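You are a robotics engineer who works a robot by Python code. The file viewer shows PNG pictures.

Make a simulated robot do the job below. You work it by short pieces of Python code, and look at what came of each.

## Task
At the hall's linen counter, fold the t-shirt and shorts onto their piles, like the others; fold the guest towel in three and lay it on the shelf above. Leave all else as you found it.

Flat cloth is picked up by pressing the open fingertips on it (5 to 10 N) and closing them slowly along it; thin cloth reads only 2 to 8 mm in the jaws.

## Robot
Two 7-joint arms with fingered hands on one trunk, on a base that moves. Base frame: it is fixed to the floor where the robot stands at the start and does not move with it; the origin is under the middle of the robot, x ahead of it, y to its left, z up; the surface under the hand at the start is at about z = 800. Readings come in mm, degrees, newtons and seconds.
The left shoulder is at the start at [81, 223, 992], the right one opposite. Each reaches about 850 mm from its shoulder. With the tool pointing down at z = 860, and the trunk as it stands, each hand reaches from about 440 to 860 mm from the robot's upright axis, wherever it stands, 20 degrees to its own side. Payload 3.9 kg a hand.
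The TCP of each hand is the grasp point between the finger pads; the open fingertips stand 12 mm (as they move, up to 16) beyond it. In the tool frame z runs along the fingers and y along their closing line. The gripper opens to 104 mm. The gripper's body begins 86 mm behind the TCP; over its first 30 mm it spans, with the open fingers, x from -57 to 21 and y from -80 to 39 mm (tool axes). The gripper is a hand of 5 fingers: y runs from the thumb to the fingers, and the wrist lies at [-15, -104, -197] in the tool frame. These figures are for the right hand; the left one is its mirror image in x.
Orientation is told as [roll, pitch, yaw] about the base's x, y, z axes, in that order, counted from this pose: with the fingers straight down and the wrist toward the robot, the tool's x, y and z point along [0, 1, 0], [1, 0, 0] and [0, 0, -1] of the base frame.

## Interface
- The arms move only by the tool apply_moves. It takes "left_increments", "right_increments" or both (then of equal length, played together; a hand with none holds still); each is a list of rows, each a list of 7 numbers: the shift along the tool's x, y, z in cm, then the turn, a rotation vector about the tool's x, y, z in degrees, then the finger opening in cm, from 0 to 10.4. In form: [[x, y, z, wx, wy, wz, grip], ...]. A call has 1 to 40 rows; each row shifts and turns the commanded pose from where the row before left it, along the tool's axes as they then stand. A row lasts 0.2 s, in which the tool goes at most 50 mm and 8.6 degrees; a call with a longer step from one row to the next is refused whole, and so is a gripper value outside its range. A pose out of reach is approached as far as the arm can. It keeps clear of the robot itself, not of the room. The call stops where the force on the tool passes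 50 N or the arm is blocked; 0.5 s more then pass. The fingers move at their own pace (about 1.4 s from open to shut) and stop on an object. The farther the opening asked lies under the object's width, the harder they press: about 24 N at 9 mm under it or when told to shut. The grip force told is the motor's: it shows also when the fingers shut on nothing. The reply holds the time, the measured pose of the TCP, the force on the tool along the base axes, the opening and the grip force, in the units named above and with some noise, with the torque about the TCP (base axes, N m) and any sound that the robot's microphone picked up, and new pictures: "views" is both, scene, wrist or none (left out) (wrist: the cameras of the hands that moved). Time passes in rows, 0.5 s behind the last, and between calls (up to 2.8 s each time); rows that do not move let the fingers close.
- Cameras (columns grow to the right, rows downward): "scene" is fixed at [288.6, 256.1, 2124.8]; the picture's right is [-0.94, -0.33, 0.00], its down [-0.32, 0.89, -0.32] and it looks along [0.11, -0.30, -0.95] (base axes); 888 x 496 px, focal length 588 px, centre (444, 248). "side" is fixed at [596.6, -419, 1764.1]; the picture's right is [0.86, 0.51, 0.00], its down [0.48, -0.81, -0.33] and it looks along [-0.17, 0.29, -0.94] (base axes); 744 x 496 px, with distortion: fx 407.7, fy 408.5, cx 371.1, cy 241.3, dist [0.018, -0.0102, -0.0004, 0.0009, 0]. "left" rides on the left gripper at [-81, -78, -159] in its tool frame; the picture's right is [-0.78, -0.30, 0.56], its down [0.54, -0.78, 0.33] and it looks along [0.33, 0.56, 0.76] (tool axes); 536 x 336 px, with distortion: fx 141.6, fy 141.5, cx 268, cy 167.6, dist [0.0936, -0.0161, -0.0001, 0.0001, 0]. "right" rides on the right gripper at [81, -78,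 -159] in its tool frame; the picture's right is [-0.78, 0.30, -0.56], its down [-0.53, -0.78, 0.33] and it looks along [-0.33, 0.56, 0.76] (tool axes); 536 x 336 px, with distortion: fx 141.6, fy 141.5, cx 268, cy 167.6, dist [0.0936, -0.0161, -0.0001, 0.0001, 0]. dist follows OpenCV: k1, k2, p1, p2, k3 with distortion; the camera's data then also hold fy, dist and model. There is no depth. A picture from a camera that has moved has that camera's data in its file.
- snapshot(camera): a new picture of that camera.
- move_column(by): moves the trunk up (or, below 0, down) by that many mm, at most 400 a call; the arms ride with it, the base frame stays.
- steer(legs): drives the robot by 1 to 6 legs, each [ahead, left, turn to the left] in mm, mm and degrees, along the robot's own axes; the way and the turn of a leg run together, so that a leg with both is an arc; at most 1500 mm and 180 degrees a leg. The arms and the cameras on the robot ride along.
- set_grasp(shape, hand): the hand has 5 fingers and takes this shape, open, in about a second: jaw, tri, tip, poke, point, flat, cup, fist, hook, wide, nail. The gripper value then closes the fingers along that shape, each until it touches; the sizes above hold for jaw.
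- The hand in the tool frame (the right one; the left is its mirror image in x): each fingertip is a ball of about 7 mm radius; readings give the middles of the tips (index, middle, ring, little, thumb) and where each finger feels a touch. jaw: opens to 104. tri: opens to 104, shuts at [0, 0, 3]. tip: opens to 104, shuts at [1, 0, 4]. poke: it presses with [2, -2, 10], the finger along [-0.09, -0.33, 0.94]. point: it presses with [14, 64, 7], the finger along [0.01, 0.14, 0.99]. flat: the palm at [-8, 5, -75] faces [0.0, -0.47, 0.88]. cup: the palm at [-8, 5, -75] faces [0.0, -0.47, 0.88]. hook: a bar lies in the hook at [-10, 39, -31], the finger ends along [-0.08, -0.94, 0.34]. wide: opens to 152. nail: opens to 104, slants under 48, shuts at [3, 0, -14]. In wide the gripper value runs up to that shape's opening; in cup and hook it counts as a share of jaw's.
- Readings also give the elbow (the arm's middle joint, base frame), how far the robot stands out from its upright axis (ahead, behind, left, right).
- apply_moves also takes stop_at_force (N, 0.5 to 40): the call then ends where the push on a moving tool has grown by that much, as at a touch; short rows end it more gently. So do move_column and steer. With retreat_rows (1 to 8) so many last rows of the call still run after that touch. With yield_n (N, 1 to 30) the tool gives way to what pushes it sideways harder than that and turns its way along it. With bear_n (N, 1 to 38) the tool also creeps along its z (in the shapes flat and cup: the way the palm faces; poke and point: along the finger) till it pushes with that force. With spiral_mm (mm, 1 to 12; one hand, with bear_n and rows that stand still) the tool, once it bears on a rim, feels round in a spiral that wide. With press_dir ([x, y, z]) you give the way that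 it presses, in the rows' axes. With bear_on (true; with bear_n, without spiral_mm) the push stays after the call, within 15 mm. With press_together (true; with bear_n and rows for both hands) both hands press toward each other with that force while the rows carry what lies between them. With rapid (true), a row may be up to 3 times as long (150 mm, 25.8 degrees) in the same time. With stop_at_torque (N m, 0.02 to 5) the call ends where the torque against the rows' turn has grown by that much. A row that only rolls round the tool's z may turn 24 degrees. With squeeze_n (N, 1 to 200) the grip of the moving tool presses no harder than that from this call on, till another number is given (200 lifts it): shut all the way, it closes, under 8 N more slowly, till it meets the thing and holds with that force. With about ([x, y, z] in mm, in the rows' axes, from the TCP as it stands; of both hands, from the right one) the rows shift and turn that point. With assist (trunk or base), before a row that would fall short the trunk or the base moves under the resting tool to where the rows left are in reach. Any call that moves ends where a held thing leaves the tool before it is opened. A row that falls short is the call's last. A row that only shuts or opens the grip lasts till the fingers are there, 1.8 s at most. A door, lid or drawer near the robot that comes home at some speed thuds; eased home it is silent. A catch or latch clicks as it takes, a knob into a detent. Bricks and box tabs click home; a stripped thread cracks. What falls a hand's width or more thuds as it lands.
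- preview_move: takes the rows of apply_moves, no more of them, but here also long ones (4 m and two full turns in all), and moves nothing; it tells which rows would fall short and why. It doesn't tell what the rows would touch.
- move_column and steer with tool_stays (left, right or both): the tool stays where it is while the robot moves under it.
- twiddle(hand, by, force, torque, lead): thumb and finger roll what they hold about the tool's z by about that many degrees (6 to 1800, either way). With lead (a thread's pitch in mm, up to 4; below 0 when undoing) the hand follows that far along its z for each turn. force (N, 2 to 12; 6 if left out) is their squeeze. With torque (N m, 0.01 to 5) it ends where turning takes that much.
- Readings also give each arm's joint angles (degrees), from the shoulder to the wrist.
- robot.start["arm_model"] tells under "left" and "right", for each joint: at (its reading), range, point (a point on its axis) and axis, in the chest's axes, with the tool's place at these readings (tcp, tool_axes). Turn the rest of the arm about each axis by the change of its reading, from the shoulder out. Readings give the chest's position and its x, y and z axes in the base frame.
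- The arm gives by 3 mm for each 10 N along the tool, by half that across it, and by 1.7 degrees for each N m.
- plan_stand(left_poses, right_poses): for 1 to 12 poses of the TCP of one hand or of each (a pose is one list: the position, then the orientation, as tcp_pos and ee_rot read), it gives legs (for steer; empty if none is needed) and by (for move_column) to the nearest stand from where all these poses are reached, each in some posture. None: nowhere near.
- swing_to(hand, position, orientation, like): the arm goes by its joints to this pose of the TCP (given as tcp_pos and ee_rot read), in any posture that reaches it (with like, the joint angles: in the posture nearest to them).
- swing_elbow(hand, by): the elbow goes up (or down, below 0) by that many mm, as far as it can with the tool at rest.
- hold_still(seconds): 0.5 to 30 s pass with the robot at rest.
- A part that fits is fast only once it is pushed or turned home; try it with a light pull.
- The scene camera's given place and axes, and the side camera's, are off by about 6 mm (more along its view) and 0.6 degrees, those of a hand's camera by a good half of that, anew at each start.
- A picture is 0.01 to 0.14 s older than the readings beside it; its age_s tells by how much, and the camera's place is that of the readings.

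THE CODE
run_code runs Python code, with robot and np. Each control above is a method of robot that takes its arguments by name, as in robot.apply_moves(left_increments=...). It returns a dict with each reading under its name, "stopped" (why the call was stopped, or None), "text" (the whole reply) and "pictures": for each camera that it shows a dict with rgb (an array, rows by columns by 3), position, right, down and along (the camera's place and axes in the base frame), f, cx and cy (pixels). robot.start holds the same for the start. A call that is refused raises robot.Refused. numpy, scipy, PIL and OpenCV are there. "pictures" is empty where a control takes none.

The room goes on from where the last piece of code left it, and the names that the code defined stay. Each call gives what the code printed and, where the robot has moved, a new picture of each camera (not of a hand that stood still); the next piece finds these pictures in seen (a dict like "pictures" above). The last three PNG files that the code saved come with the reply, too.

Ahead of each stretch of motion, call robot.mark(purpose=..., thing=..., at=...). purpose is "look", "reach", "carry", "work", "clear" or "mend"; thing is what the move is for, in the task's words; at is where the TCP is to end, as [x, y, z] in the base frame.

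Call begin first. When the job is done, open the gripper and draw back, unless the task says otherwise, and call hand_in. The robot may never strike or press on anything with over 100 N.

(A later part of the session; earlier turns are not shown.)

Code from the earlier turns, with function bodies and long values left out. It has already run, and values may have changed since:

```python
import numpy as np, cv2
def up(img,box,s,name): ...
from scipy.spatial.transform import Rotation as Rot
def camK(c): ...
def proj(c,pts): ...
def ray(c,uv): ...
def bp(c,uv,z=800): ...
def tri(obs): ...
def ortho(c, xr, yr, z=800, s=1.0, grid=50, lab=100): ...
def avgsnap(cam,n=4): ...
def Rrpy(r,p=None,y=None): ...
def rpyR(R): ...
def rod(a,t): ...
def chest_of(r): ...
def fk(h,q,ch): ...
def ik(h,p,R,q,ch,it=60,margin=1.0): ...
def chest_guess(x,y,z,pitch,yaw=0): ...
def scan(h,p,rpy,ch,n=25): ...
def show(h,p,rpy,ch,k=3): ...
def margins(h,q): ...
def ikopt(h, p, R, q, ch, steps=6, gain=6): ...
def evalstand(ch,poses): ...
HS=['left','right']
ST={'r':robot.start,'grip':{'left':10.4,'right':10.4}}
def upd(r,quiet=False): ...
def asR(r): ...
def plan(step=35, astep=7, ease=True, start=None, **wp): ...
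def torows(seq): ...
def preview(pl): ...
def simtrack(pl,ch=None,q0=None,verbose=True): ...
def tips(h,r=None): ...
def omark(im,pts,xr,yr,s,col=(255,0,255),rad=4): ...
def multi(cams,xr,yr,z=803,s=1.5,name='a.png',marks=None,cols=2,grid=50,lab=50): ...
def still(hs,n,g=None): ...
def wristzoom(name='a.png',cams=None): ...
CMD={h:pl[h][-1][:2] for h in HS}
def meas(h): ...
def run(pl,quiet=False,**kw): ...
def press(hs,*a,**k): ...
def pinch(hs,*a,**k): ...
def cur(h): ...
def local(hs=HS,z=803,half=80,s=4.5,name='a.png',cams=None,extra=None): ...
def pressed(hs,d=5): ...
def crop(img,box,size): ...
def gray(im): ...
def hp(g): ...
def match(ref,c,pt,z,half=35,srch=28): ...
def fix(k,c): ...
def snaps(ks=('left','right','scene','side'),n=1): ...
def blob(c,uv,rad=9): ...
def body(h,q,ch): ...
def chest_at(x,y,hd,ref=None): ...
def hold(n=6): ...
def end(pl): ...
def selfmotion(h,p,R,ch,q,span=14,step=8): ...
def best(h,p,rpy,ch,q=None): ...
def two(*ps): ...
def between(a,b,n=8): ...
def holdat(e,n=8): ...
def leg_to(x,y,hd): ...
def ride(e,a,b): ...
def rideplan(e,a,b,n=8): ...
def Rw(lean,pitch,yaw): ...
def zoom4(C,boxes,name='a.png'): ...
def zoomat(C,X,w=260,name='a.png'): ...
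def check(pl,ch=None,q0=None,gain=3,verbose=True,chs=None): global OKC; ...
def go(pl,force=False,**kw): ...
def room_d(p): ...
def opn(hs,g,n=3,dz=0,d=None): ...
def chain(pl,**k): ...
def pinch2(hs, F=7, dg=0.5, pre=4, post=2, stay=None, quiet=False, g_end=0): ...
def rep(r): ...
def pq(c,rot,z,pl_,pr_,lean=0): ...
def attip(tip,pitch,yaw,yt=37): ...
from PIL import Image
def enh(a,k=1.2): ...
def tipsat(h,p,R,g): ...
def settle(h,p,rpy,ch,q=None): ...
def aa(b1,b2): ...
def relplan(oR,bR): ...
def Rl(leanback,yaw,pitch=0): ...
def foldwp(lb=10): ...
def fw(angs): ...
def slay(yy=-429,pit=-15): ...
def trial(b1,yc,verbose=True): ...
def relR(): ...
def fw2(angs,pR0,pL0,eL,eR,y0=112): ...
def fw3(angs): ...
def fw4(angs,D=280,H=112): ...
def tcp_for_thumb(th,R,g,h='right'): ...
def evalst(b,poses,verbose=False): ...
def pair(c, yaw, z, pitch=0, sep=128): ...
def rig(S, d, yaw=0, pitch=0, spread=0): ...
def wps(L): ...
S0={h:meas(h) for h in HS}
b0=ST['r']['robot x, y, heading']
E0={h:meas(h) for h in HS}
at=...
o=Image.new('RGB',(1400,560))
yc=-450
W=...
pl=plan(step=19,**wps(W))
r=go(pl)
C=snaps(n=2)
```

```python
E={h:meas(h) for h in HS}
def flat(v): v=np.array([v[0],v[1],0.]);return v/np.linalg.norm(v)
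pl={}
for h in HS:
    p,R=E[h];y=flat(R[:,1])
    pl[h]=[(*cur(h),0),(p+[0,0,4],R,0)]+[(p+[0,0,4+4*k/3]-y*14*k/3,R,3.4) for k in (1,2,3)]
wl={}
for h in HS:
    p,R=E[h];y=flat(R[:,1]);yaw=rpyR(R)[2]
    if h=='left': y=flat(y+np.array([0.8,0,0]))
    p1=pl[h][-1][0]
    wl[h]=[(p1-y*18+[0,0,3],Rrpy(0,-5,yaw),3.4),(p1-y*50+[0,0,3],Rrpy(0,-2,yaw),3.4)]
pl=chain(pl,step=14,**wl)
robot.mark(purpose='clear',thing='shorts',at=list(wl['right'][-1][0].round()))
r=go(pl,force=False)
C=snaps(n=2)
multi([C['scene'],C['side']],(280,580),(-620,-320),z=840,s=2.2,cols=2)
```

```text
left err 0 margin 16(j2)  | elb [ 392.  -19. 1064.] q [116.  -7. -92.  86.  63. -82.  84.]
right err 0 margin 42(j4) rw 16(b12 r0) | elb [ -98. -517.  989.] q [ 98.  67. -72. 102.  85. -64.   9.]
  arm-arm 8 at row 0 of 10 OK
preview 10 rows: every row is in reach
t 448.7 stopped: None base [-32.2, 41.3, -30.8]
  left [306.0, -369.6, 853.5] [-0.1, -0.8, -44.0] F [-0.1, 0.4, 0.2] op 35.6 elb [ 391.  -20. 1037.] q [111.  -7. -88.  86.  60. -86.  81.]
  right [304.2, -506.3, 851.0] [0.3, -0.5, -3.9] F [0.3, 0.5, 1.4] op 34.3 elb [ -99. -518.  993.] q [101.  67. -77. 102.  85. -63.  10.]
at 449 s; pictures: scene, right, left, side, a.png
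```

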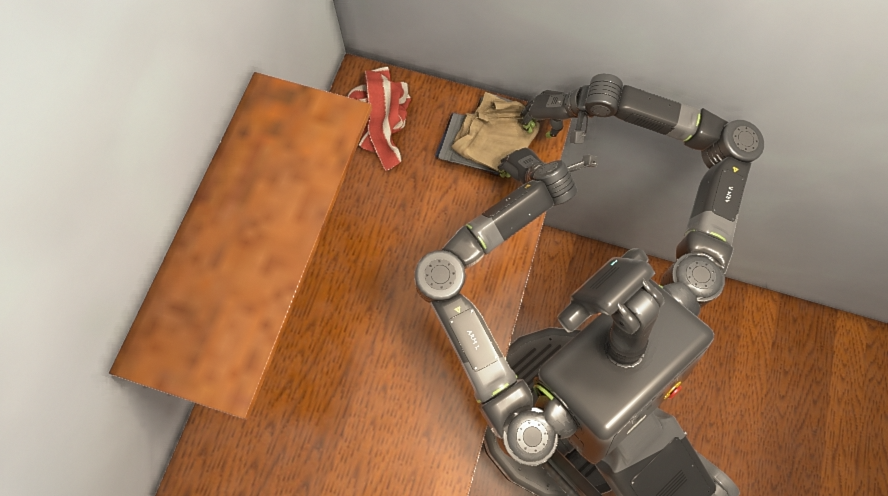

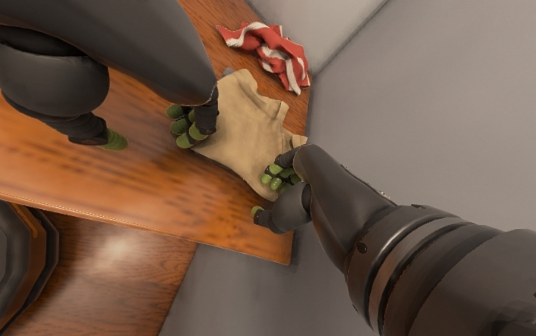

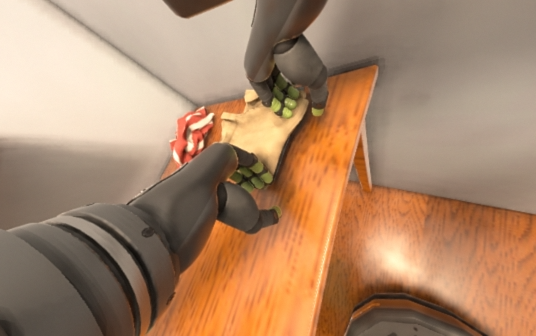

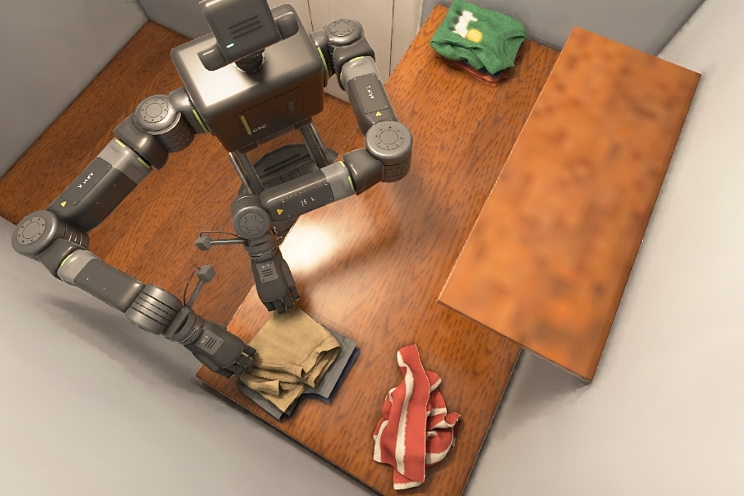

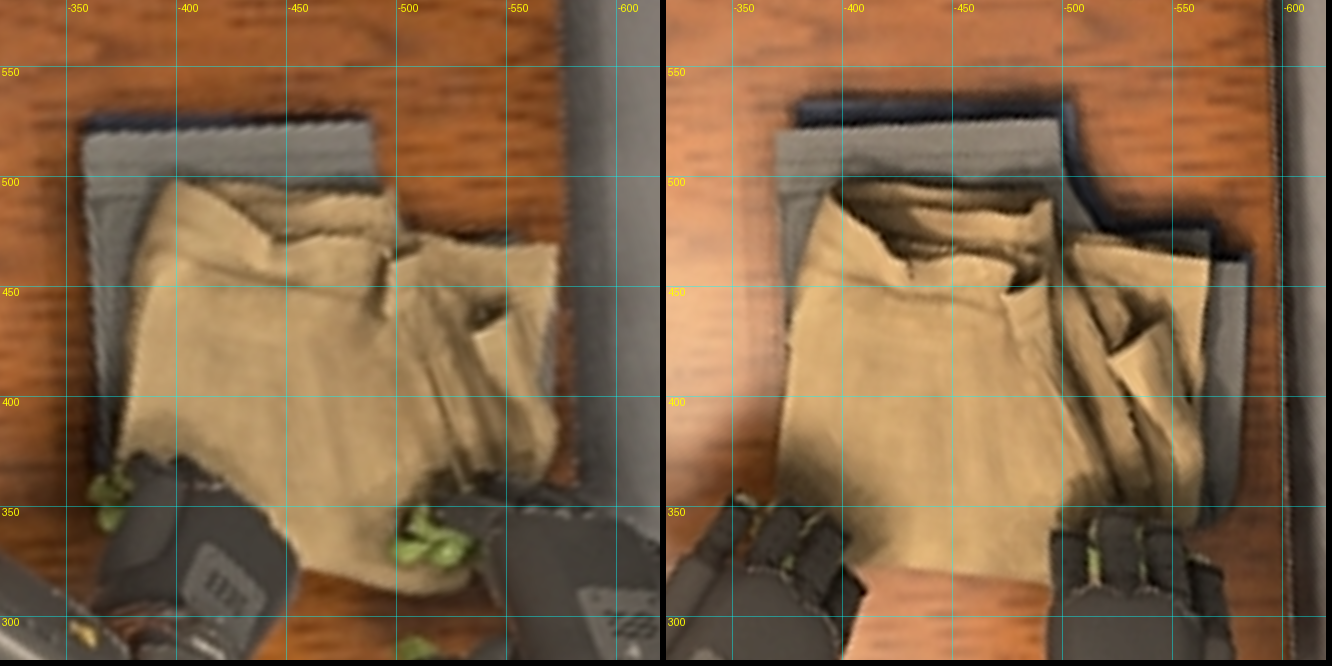

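```python
C=snaps(n=4)
multi([C['scene'],C['side']],(580,850),(-610,-270),z=820,s=2.2,cols=2)
o=Image.new('RGB',(1500,750))
o.paste(Image.fromarray(C['side']['rgb']).crop((340,335,500,495)).resize((750,750),Image.LANCZOS),(0,0))
o.paste(Image.fromarray(C['right']['rgb']).crop((210,5,320,115)).resize((750,750),Image.LANCZOS),(750,0));o.save('b.png')
```

```text
at 449 s; pictures: a.png, b.png
```

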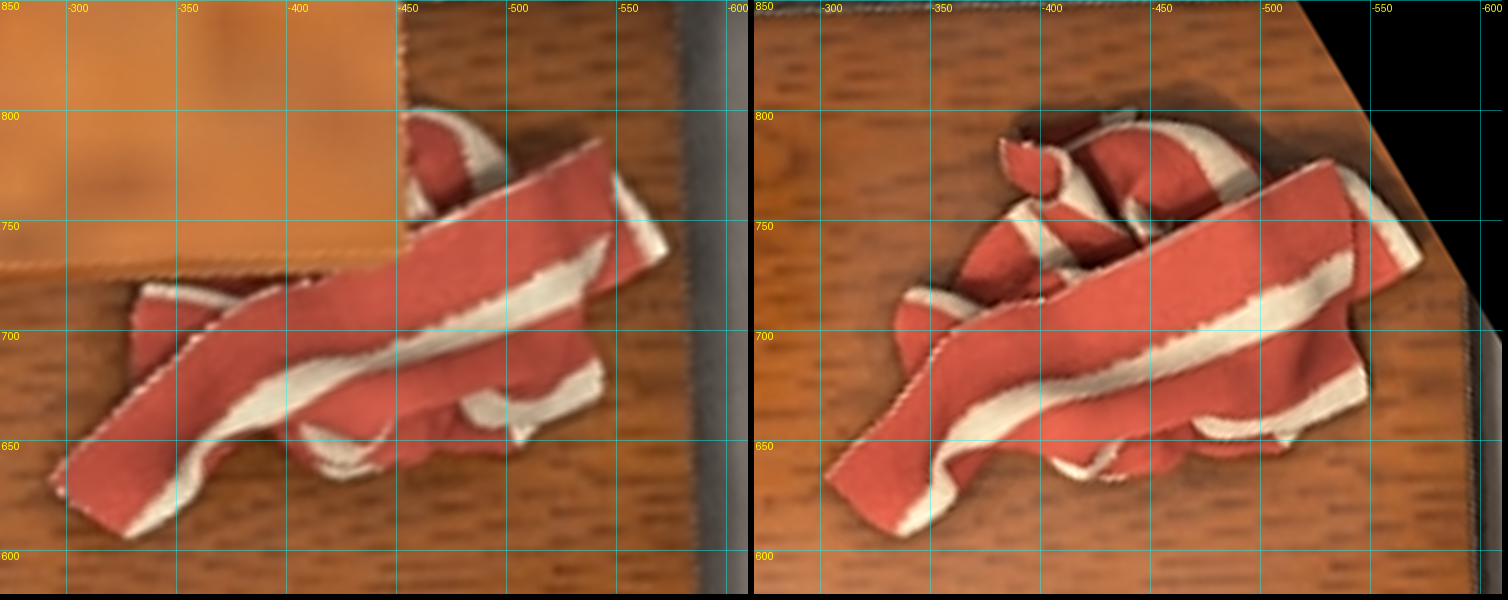

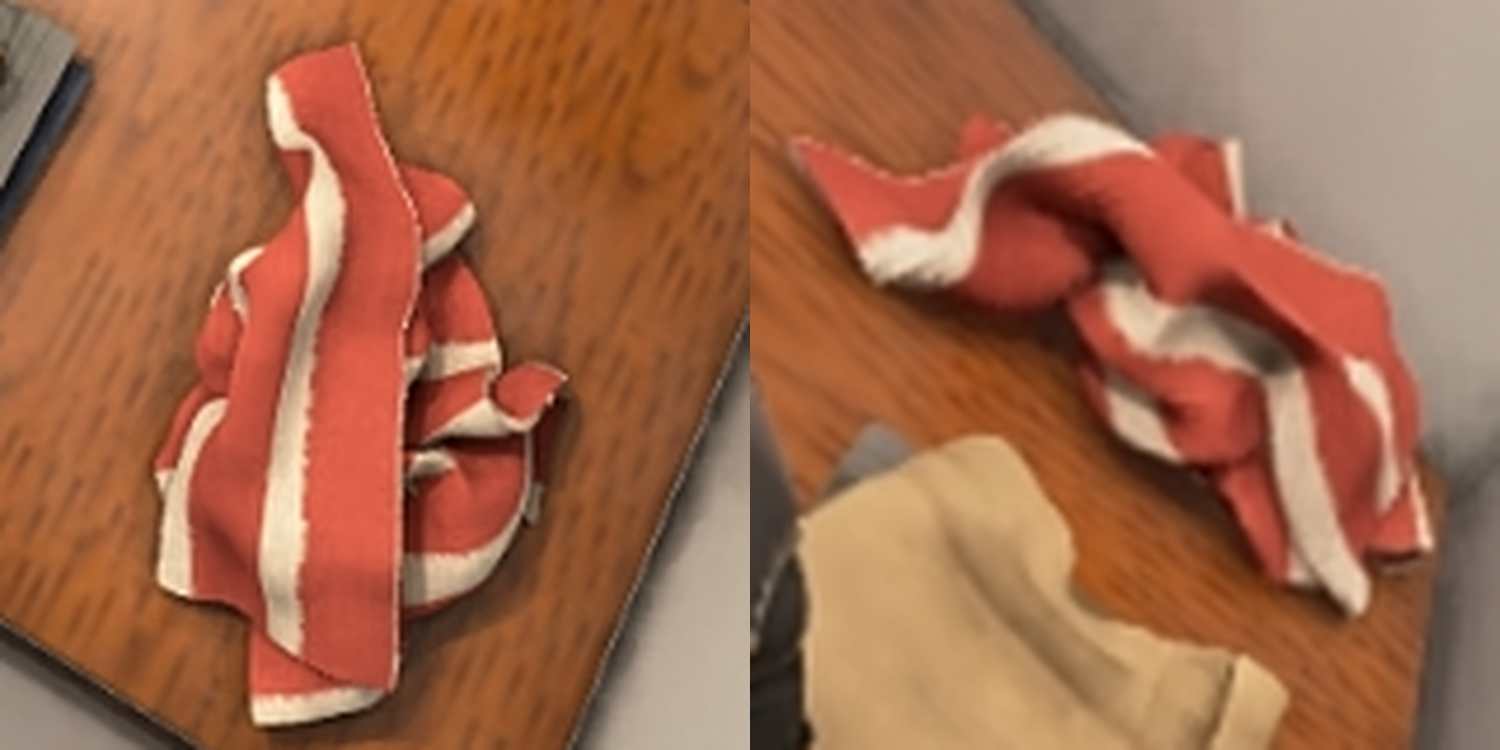

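```python
def sd(u,v): return (C['side'],(340+u*160/750-0.5,335+v*160/750-0.5))
def rt(u,v): return (C['right'],(210+(u-750)*110/750-0.5,5+v*110/750-0.5))
def sc(x,y,z=820): return (C['scene'],proj(C['scene'],np.array([x,y,z])))
print('A',tri([sd(354,42),rt(788,142),sc(633,-293)]))
print('A2',tri([sd(268,78),rt(868,278),sc(606,-327)]))
print('B',tri([sd(396,688),sc(786,-543)]))
print('U',tri([sd(255,724),sc(736,-573),rt(1430,550)]))
print('w2',tri([sd(160,588),sc(670,-543),rt(1362,612)]))
print('tag',tri([sd(568,378),rt(1238,140)]))
o=Image.new('RGB',(1500,750))
o.paste(Image.fromarray(C['left']['rgb']).crop((155,95,235,175)).resize((750,750),Image.LANCZOS),(0,0))
o.paste(Image.fromarray(C['scene']['rgb']).crop((320,60,435,175)).resize((750,750),Image.LANCZOS),(750,0));o.save('b.png')
```

```text
A (array([ 635.92231141, -300.68743093,  798.95629325]), [2.455538307305151, 1.345902294950107, 2.828171667475549])
A2 (array([ 608.75646778, -337.29225822,  798.45607185]), [3.1530360476627015, 2.2632260158834336, 2.604198461713885])
B (array([ 774.68718317, -527.62719507,  845.53074177]), [1.497926907674688, 1.4979269076749466])
U (array([ 735.25013169, -574.39993242,  815.27258243]), [1.9418453305805174, 2.495890840419596, 1.4910352714057185])
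w2 (array([ 673.68198252, -552.48860703,  802.8301893 ]), [1.0548390772173108, 1.597497188954959, 0.9278823231642536])
tag (array([ 781.43638238, -398.99836949,  847.41586579]), [15.179456141165108, 15.179456141164975])
at 449 s; pictures: b.png
```

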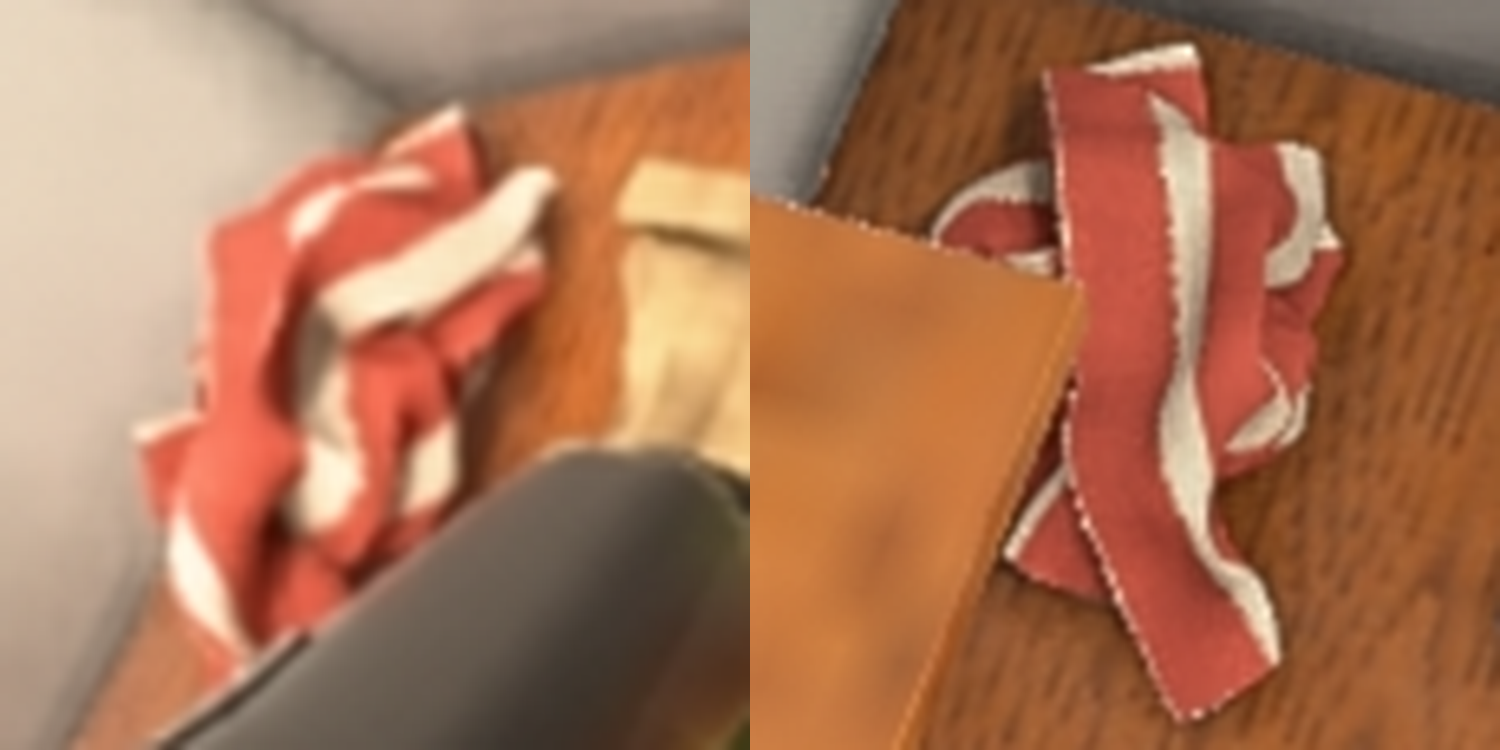

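```python
robot.mark(purpose='reach',thing='shorts',at=[436,-432,862])
RL=Rrpy(0,3,-40)
pl=plan(step=28,left=[((312,-374,884),(0,-1,-44),3.0),((390,-412,892),(0,1,-42),2.0),((428,-430,880),RL,2.0),((434,-432,861),RL,2.0)],
        right=[((300,-506,882),None,3.4),((285,-495,905),(0,0,-4),3.4),((275,-486,915),(0,0,-4),3.4),((272,-484,917),(0,0,-4),3.4)])
r=go(pl)
C=snaps(('side','scene'),n=2)
multi([C['scene'],C['side']],(280,580),(-620,-320),z=842,s=2.2,cols=2)
```

```text
left err 0 margin 7(j2)  | elb [ 358.  -58. 1041.] q [112. -16. -90.  44.  70. -73.  54.]
right err 0 margin 36(j4) rw 19(b12 r0) | elb [-117. -518. 1010.] q [108.  69. -72. 108.  90. -73.  13.]
  arm-arm -23 at row 3 of 9 NOT OK
not run
at 449 s; pictures: a.png
```

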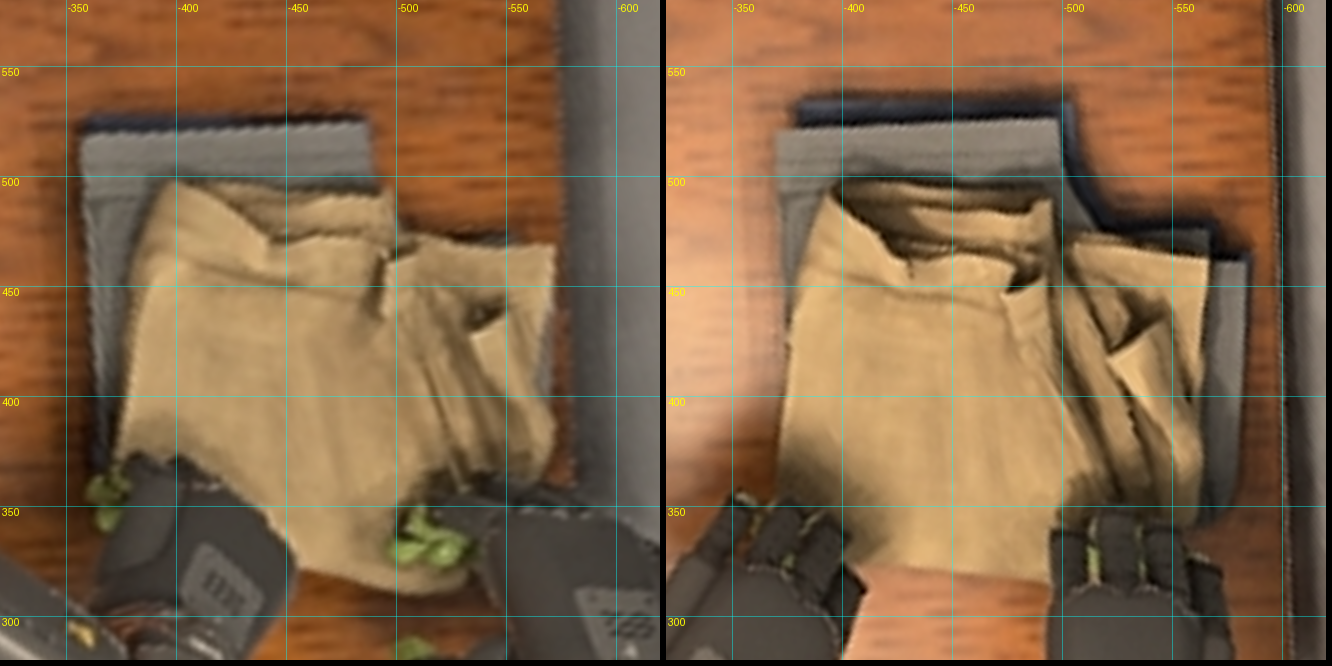

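```python
robot.mark(purpose='reach',thing='shorts',at=[432,-440,861])
RR=Rrpy(0,-2,-4);RL=Rl(8,-58)
pl=plan(step=32,left=[((316,-366,885),(0,-1,-44),3.4),((450,-325,905),(0,-2,-48),4.8),((580,-308,885),Rl(6,-55),4.8),((622,-314,852),RL,4.8),((626,-317,845),RL,4.8)],
        right=[((304,-506,880),None,3.4),((330,-495,893),RR,2.0),((400,-458,892),RR,2.0),((428,-442,874),RR,2.0),((432,-440,861),RR,2.0)])
r=go(pl)
C=snaps(('side','scene'),n=2)
multi([C['scene'],C['side']],(280,580),(-620,-320),z=842,s=2.2,cols=2)
```

```text
left err 0 margin 16(j2) shelf 39(b11 r11) | elb [ 451.   63. 1012.] q [107.  11. -87.  54.  72. -56.  18.]
right err 0 margin 42(j4) rw 18(b16 r6) | elb [  28. -503.  996.] q [103.  44. -78.  89.  76. -64.  20.]
  arm-arm 12 at row 1 of 14 OK
preview 14 rows: every row is in reach
t 452.1 stopped: None base [-32.3, 41.3, -30.8]
  left [625.6, -317.4, 844.3] [6.4, -4.3, -58.2] F [0.6, 0.7, 0.0] op 46.9 elb [ 454.   62. 1003.] q [105.  11. -83.  54.  69. -58.  18.]
  right [433.3, -440.0, 861.9] [-0.3, -1.7, -3.8] F [0.1, -0.4, 0.7] op 19.5 elb [  30. -501.  993.] q [103.  44. -77.  89.  76. -65.  20.]
at 452 s; pictures: scene, right, left, side, a.png
```

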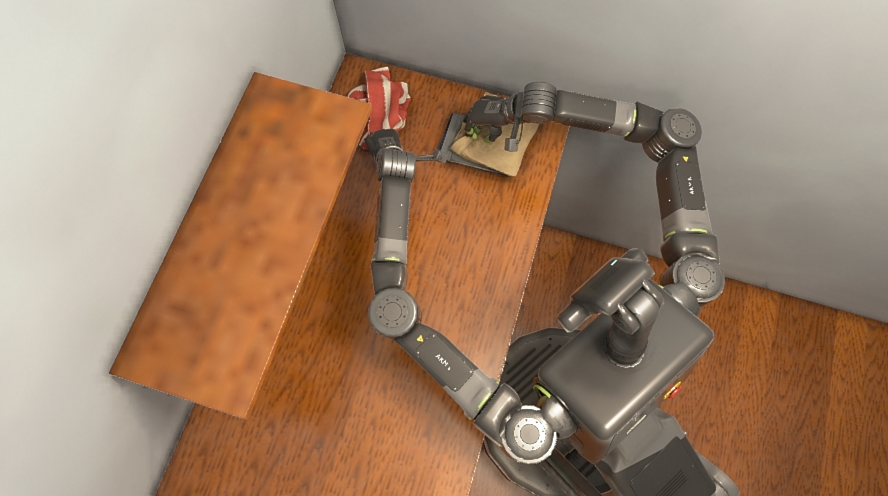

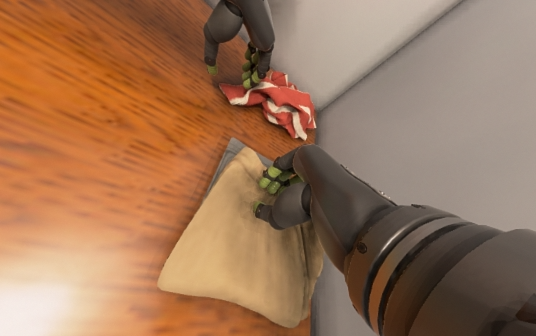

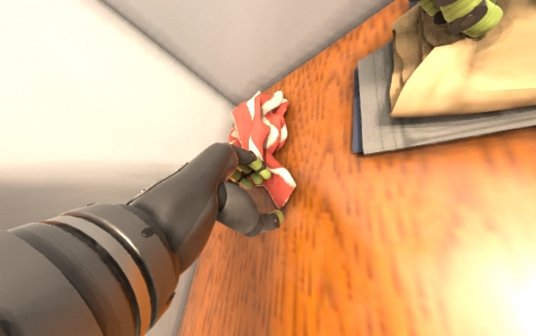

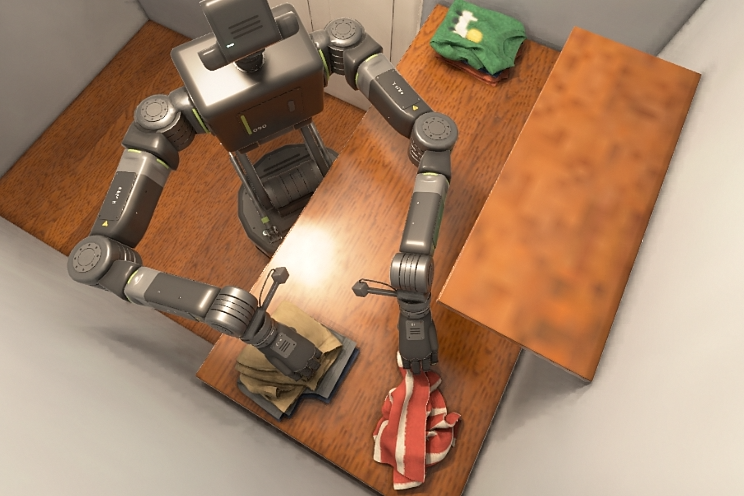

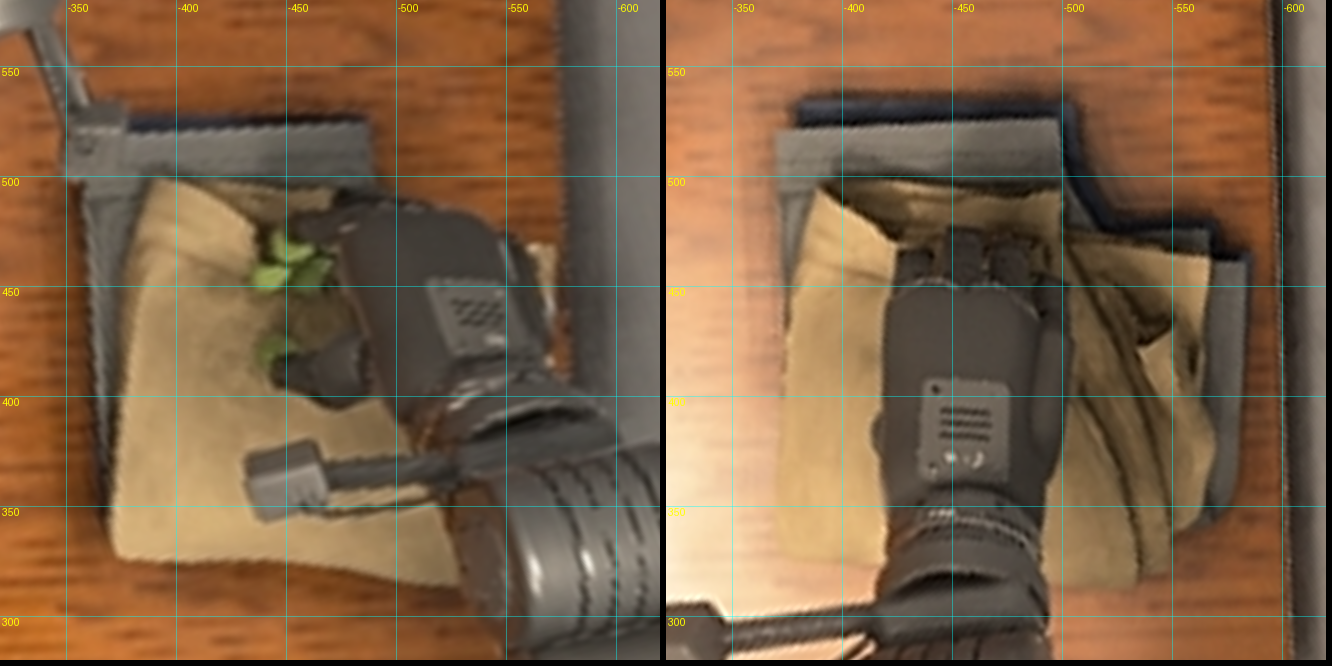

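```python
robot.mark(purpose='work',thing='shorts',at=[458,-436,855])
p,R=meas('right');d=R.T@np.array([25,4,0.])/10/5
rows=[[0,0,0.15,0,0,0,2.0]]*2+[[round(d[0],3),round(d[1],3),0,0,0,0,2.0]]*5
CMD['right']=None
r=upd(robot.apply_moves(right_increments=rows,bear_n=2))
C=snaps(n=2)
multi([C['scene'],C['side']],(280,580),(-620,-320),z=842,s=2.2,cols=2)
local(['left'],z=803,half=70,s=4,name='b.png',cams={'left':C['left']})
```

```text
t 454.0 stopped: None base [-32.3, 41.3, -30.8]
  left [625.4, -317.4, 844.3] [6.4, -4.3, -58.2] F [-0.1, 0.2, -0.5] op 46.9 elb [ 454.   62. 1003.] q [105.  11. -83.  54.  69. -58.  18.]
  right [457.7, -436.1, 855.1] [-0.3, -1.6, -3.8] F [-1.2, -0.4, 0.8] op 19.6 elb [  52. -492.  990.] q [102.  39. -77.  84.  75. -64.  19.]
at 454 s; pictures: scene, right, side, a.png, b.png
```

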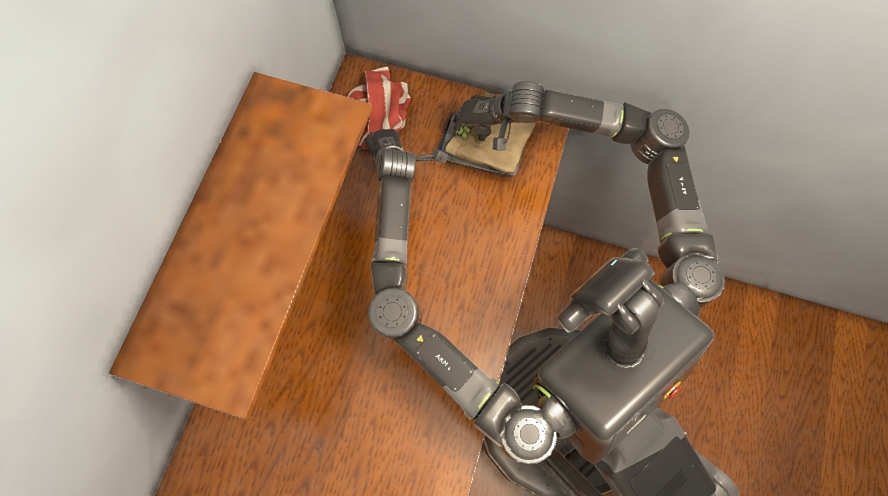

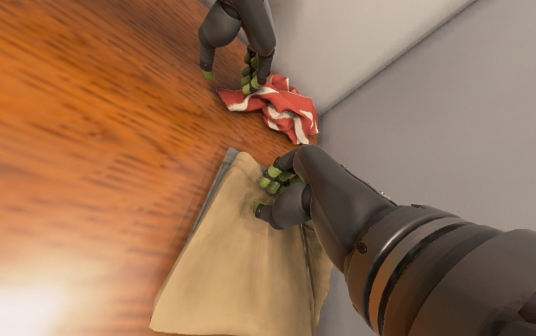

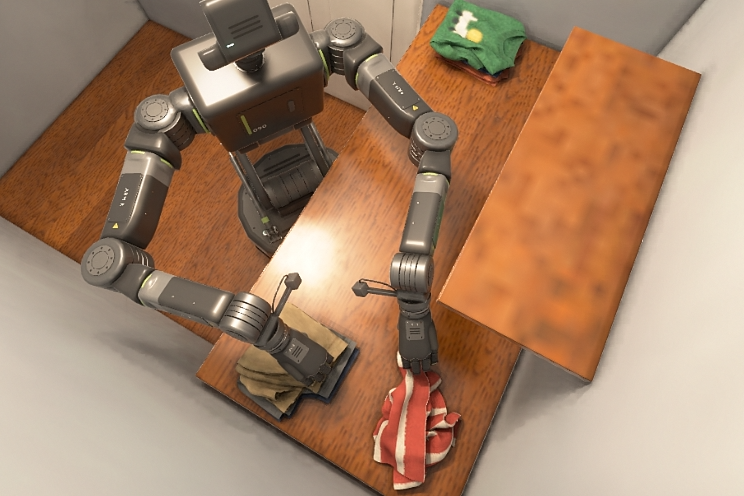

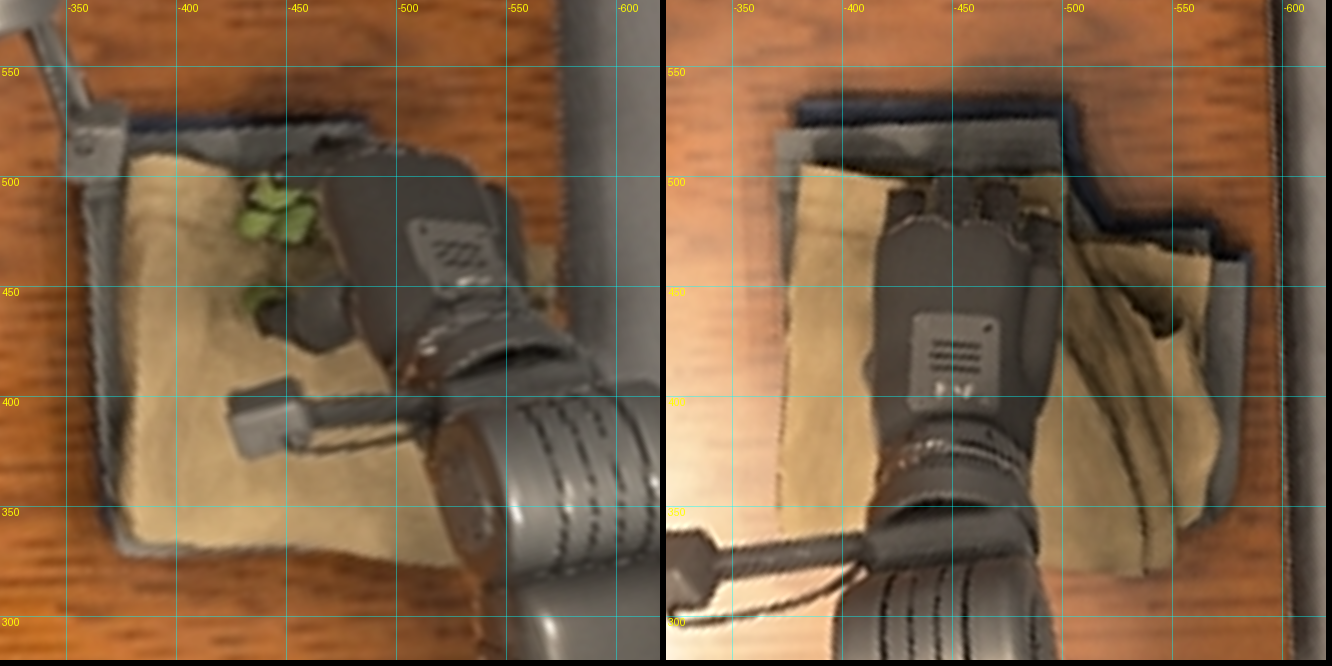

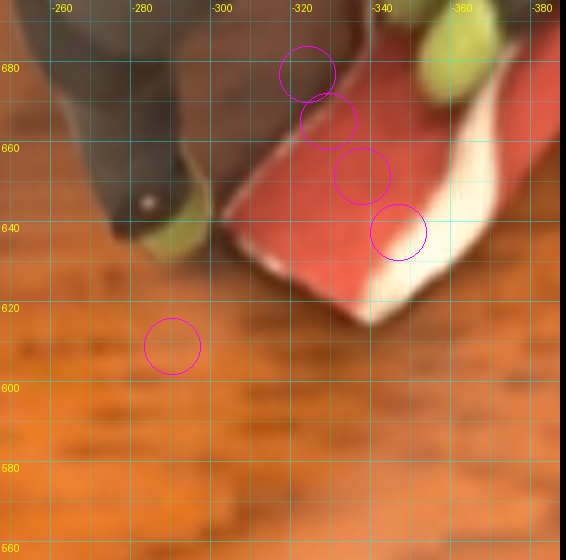

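```python
r=robot.snapshot(camera='left')
print({k:v for k,v in r.items() if k not in('pictures','text')})
print(ST['r']['clock'],ST['grip'],[ (h,meas(h)[0].round()) for h in HS])
C=snaps(n=3)
print(tips('left').round())
o=Image.new('RGB',(1400,700))
o.paste(Image.fromarray(C['left']['rgb']).crop((200,85,350,235)).resize((700,700),Image.LANCZOS),(0,0))
o.paste(Image.fromarray(C['right']['rgb']).crop((190,25,330,165)).resize((700,700),Image.LANCZOS),(700,0));o.save('a.png')
```

```text
{'stopped': None, 'taken': ''}
454.0 {'left': 4.8, 'right': 2.0} [('left', array([ 625., -317.,  844.])), ('right', array([ 458., -436.,  855.]))]
[[ 637. -347.  842.]
 [ 651. -338.  844.]
 [ 665. -329.  850.]
 [ 677. -324.  863.]
 [ 609. -291.  839.]]
at 454 s; pictures: a.png
```

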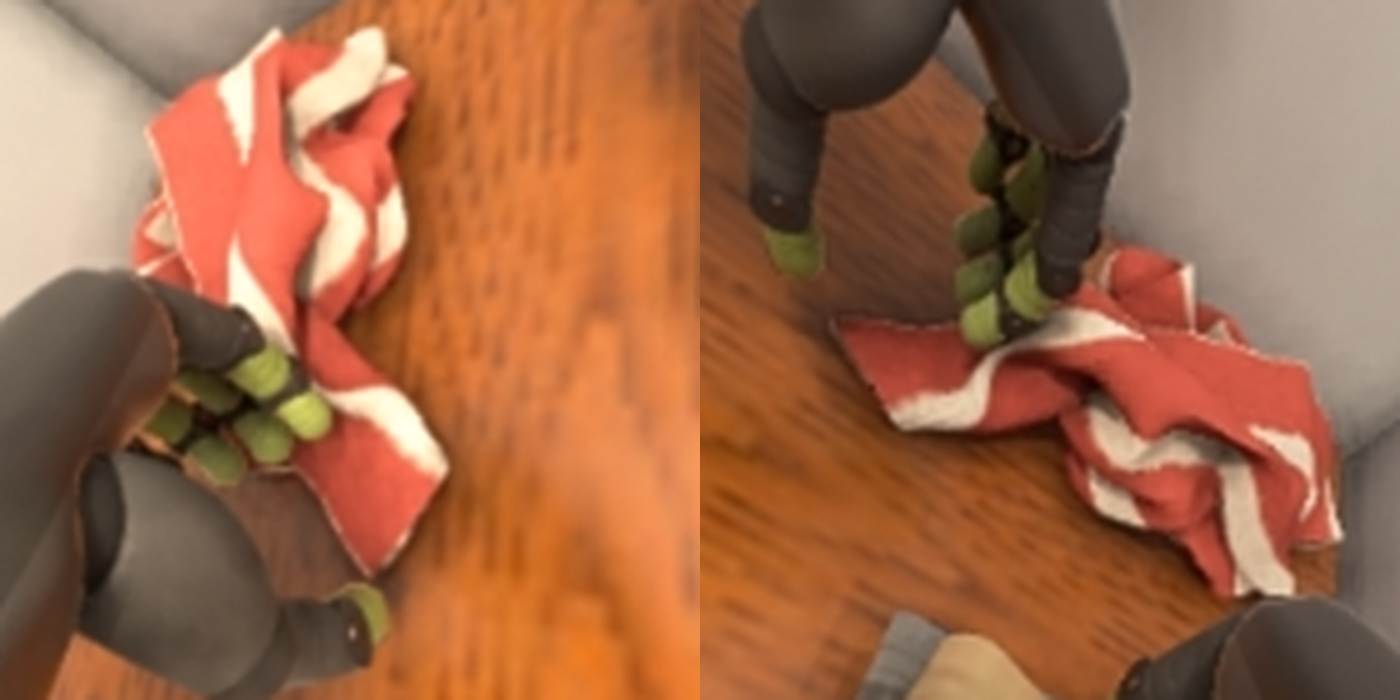

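```python
RL=Rl(4,-70)
tl=tcp_for_thumb((631,-297,813),RL,3.8);print(tl)
robot.mark(purpose='reach',thing='guest towel',at=list(tl.round()))
pr,RR=meas('right')
pl=plan(step=16,left=[(tl+[0,2,14],RL,3.8),(tl,RL,3.8)],right=[(pr+[0,0,22],None,2.0),(pr+[-12,0,50],None,2.0)])
r=go(pl,force=True)
print(tips('left').round())
C=snaps(n=2)
local(['left'],z=803,half=60,s=4.5,name='b.png',cams={'left':C['left']})
multi([C['scene'],C['side']],(280,580),(-620,-320),z=842,s=1.8,cols=2)
```

```text
[ 639.83218606 -321.90185445  816.62493231]
left err 0 margin 28(j2) shelf 33(b11 r2) | elb [437.  33. 988.] q [102.   5. -77.  35.  82. -57. -12.]
right err 0 margin 46(j6) rw 40(b16 r5) | elb [  48. -494. 1016.] q [107.  40. -76.  84.  79. -69.  18.]
  arm-arm 89 at row 0 of 6 OK
preview 6 rows: every row is in reach
t 455.9 stopped: None base [-32.2, 41.3, -30.8]
  left [639.6, -322.9, 817.8] [4.0, -1.3, -70.0] F [-1.1, 1.0, 2.9] op 36.3 elb [438.  35. 985.] q [102.   5. -76.  36.  81. -57. -12.]
  right [447.6, -435.9, 904.6] [-0.3, -1.7, -3.8] F [-0.1, -0.2, 0.3] op 20.2 elb [  48. -494. 1010.] q [106.  40. -75.  84.  78. -70.  18.]
[[ 644. -349.  814.]
 [ 659. -342.  816.]
 [ 675. -339.  819.]
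 [ 689. -335.  833.]
 [ 630. -298.  814.]]
at 456 s; pictures: scene, right, left, side, b.png, a.png
```

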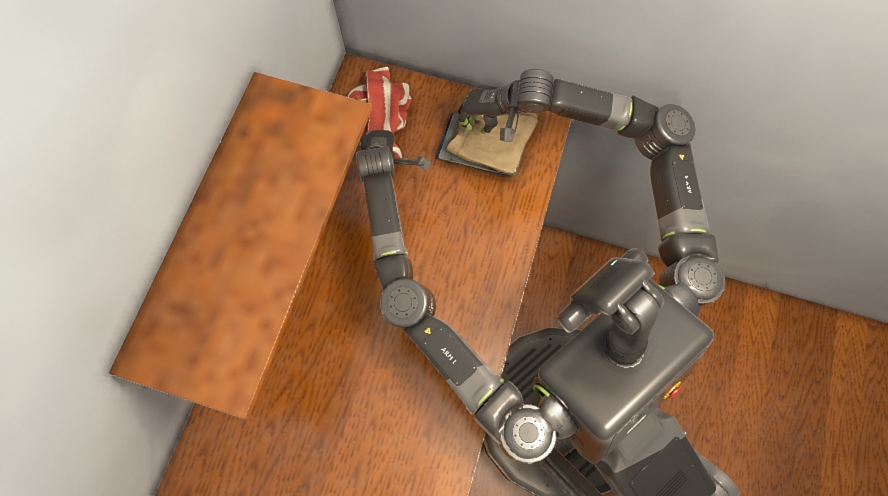

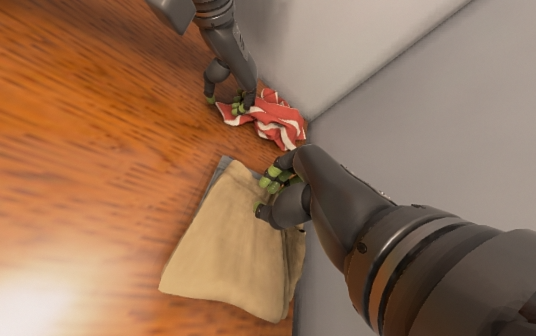

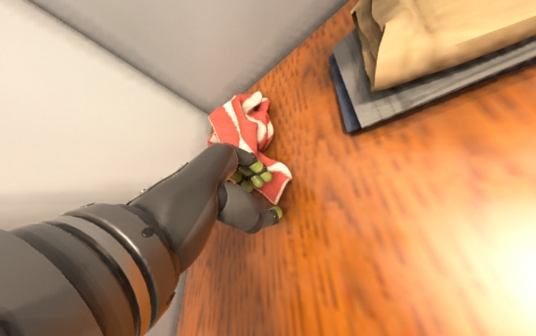

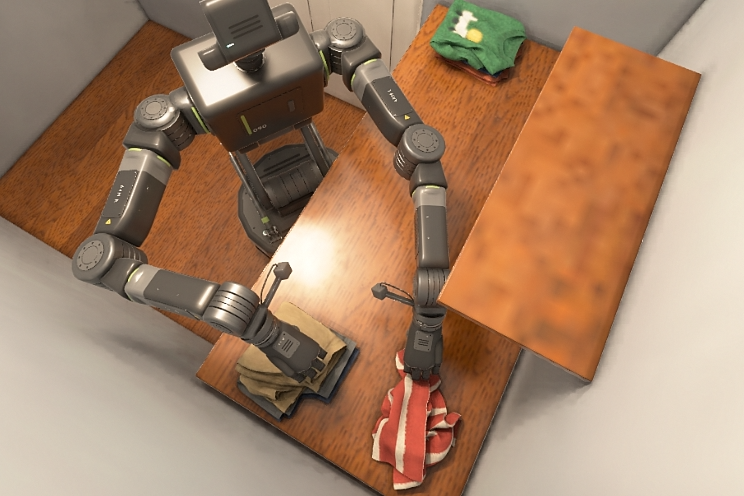

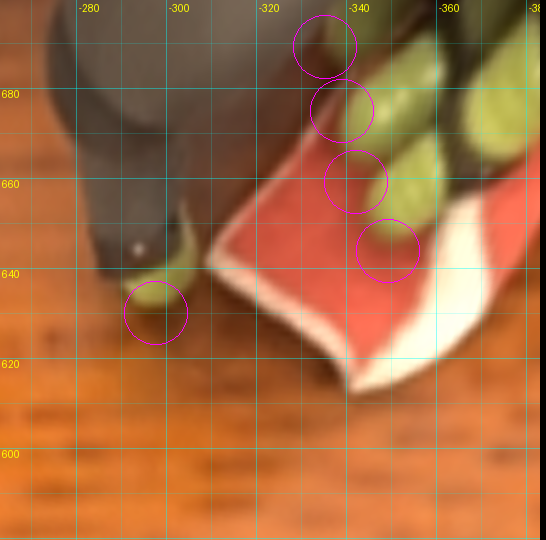

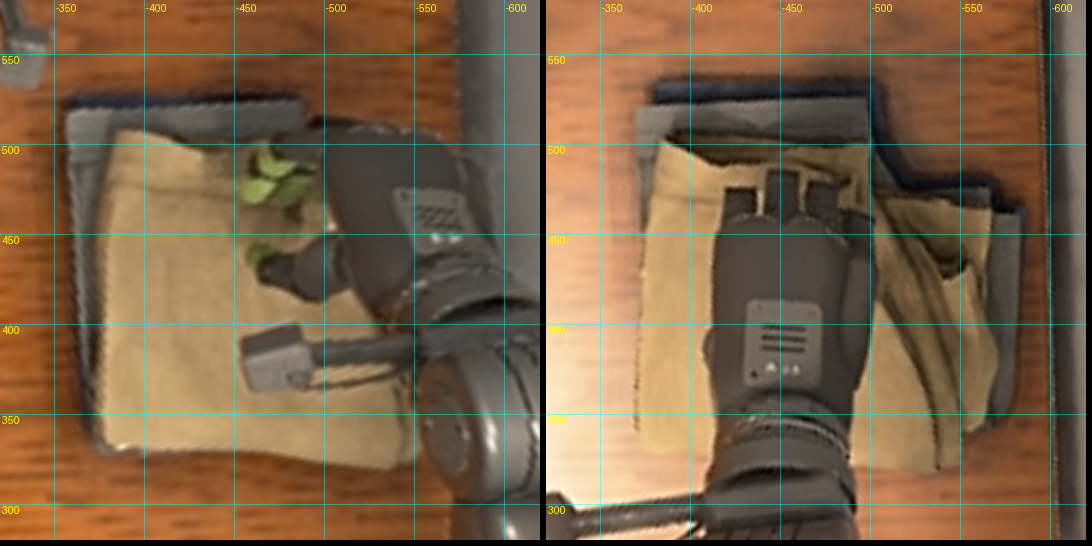

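```python
p,R=meas('left');R2=Rl(4,-70,-5.5);dw=Rot.from_matrix(R.T@R2).as_rotvec(degrees=True);print(dw)
rows=[[0,0,0.1,*np.round(dw/2,2),3.8]]*2+[[0,0,0,0,0,0,3.8]]+[[0,0,0,0,0,0,round(3.8*(1-(i+1)/8),2)] for i in range(8)]+[[0,0,0,0,0,0,0]]*2
robot.mark(purpose='work',thing='guest towel',at=[640,-322,815])
CMD['left']=None
r=upd(robot.apply_moves(left_increments=[list(map(float,x)) for x in rows],bear_n=7));ST['grip']['left']=0
print(tips('left').round())
C=snaps(('left','right'),n=3)
o=Image.new('RGB',(1400,700))
o.paste(Image.fromarray(C['left']['rgb']).crop((210,125,310,225)).resize((700,700),Image.LANCZOS),(0,0))
o.paste(Image.fromarray(C['right']['rgb']).crop((195,55,295,155)).resize((700,700),Image.LANCZOS),(700,0));o.save('a.png')
```

```text
[-5.56997232 -0.24330685  0.02858992]
t 459.3 stopped: None base [-32.2, 41.3, -30.8]
  left [642.2, -322.8, 814.3] [3.7, -7.2, -70.5] F [2.3, -0.7, 7.1] op 11.5 elb [449.  61. 973.] q [ 99.  10. -76.  45.  79. -51.  -8.]
  right [447.9, -435.8, 904.7] [-0.3, -1.7, -3.8] F [0.5, -0.5, 0.3] op 20.2 elb [  48. -494. 1010.] q [106.  40. -75.  84.  78. -70.  18.]
[[ 639. -338.  813.]
 [ 657. -331.  814.]
 [ 669. -322.  817.]
 [ 686. -318.  831.]
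 [ 640. -322.  814.]]
at 459 s; pictures: scene, left, side, a.png
```

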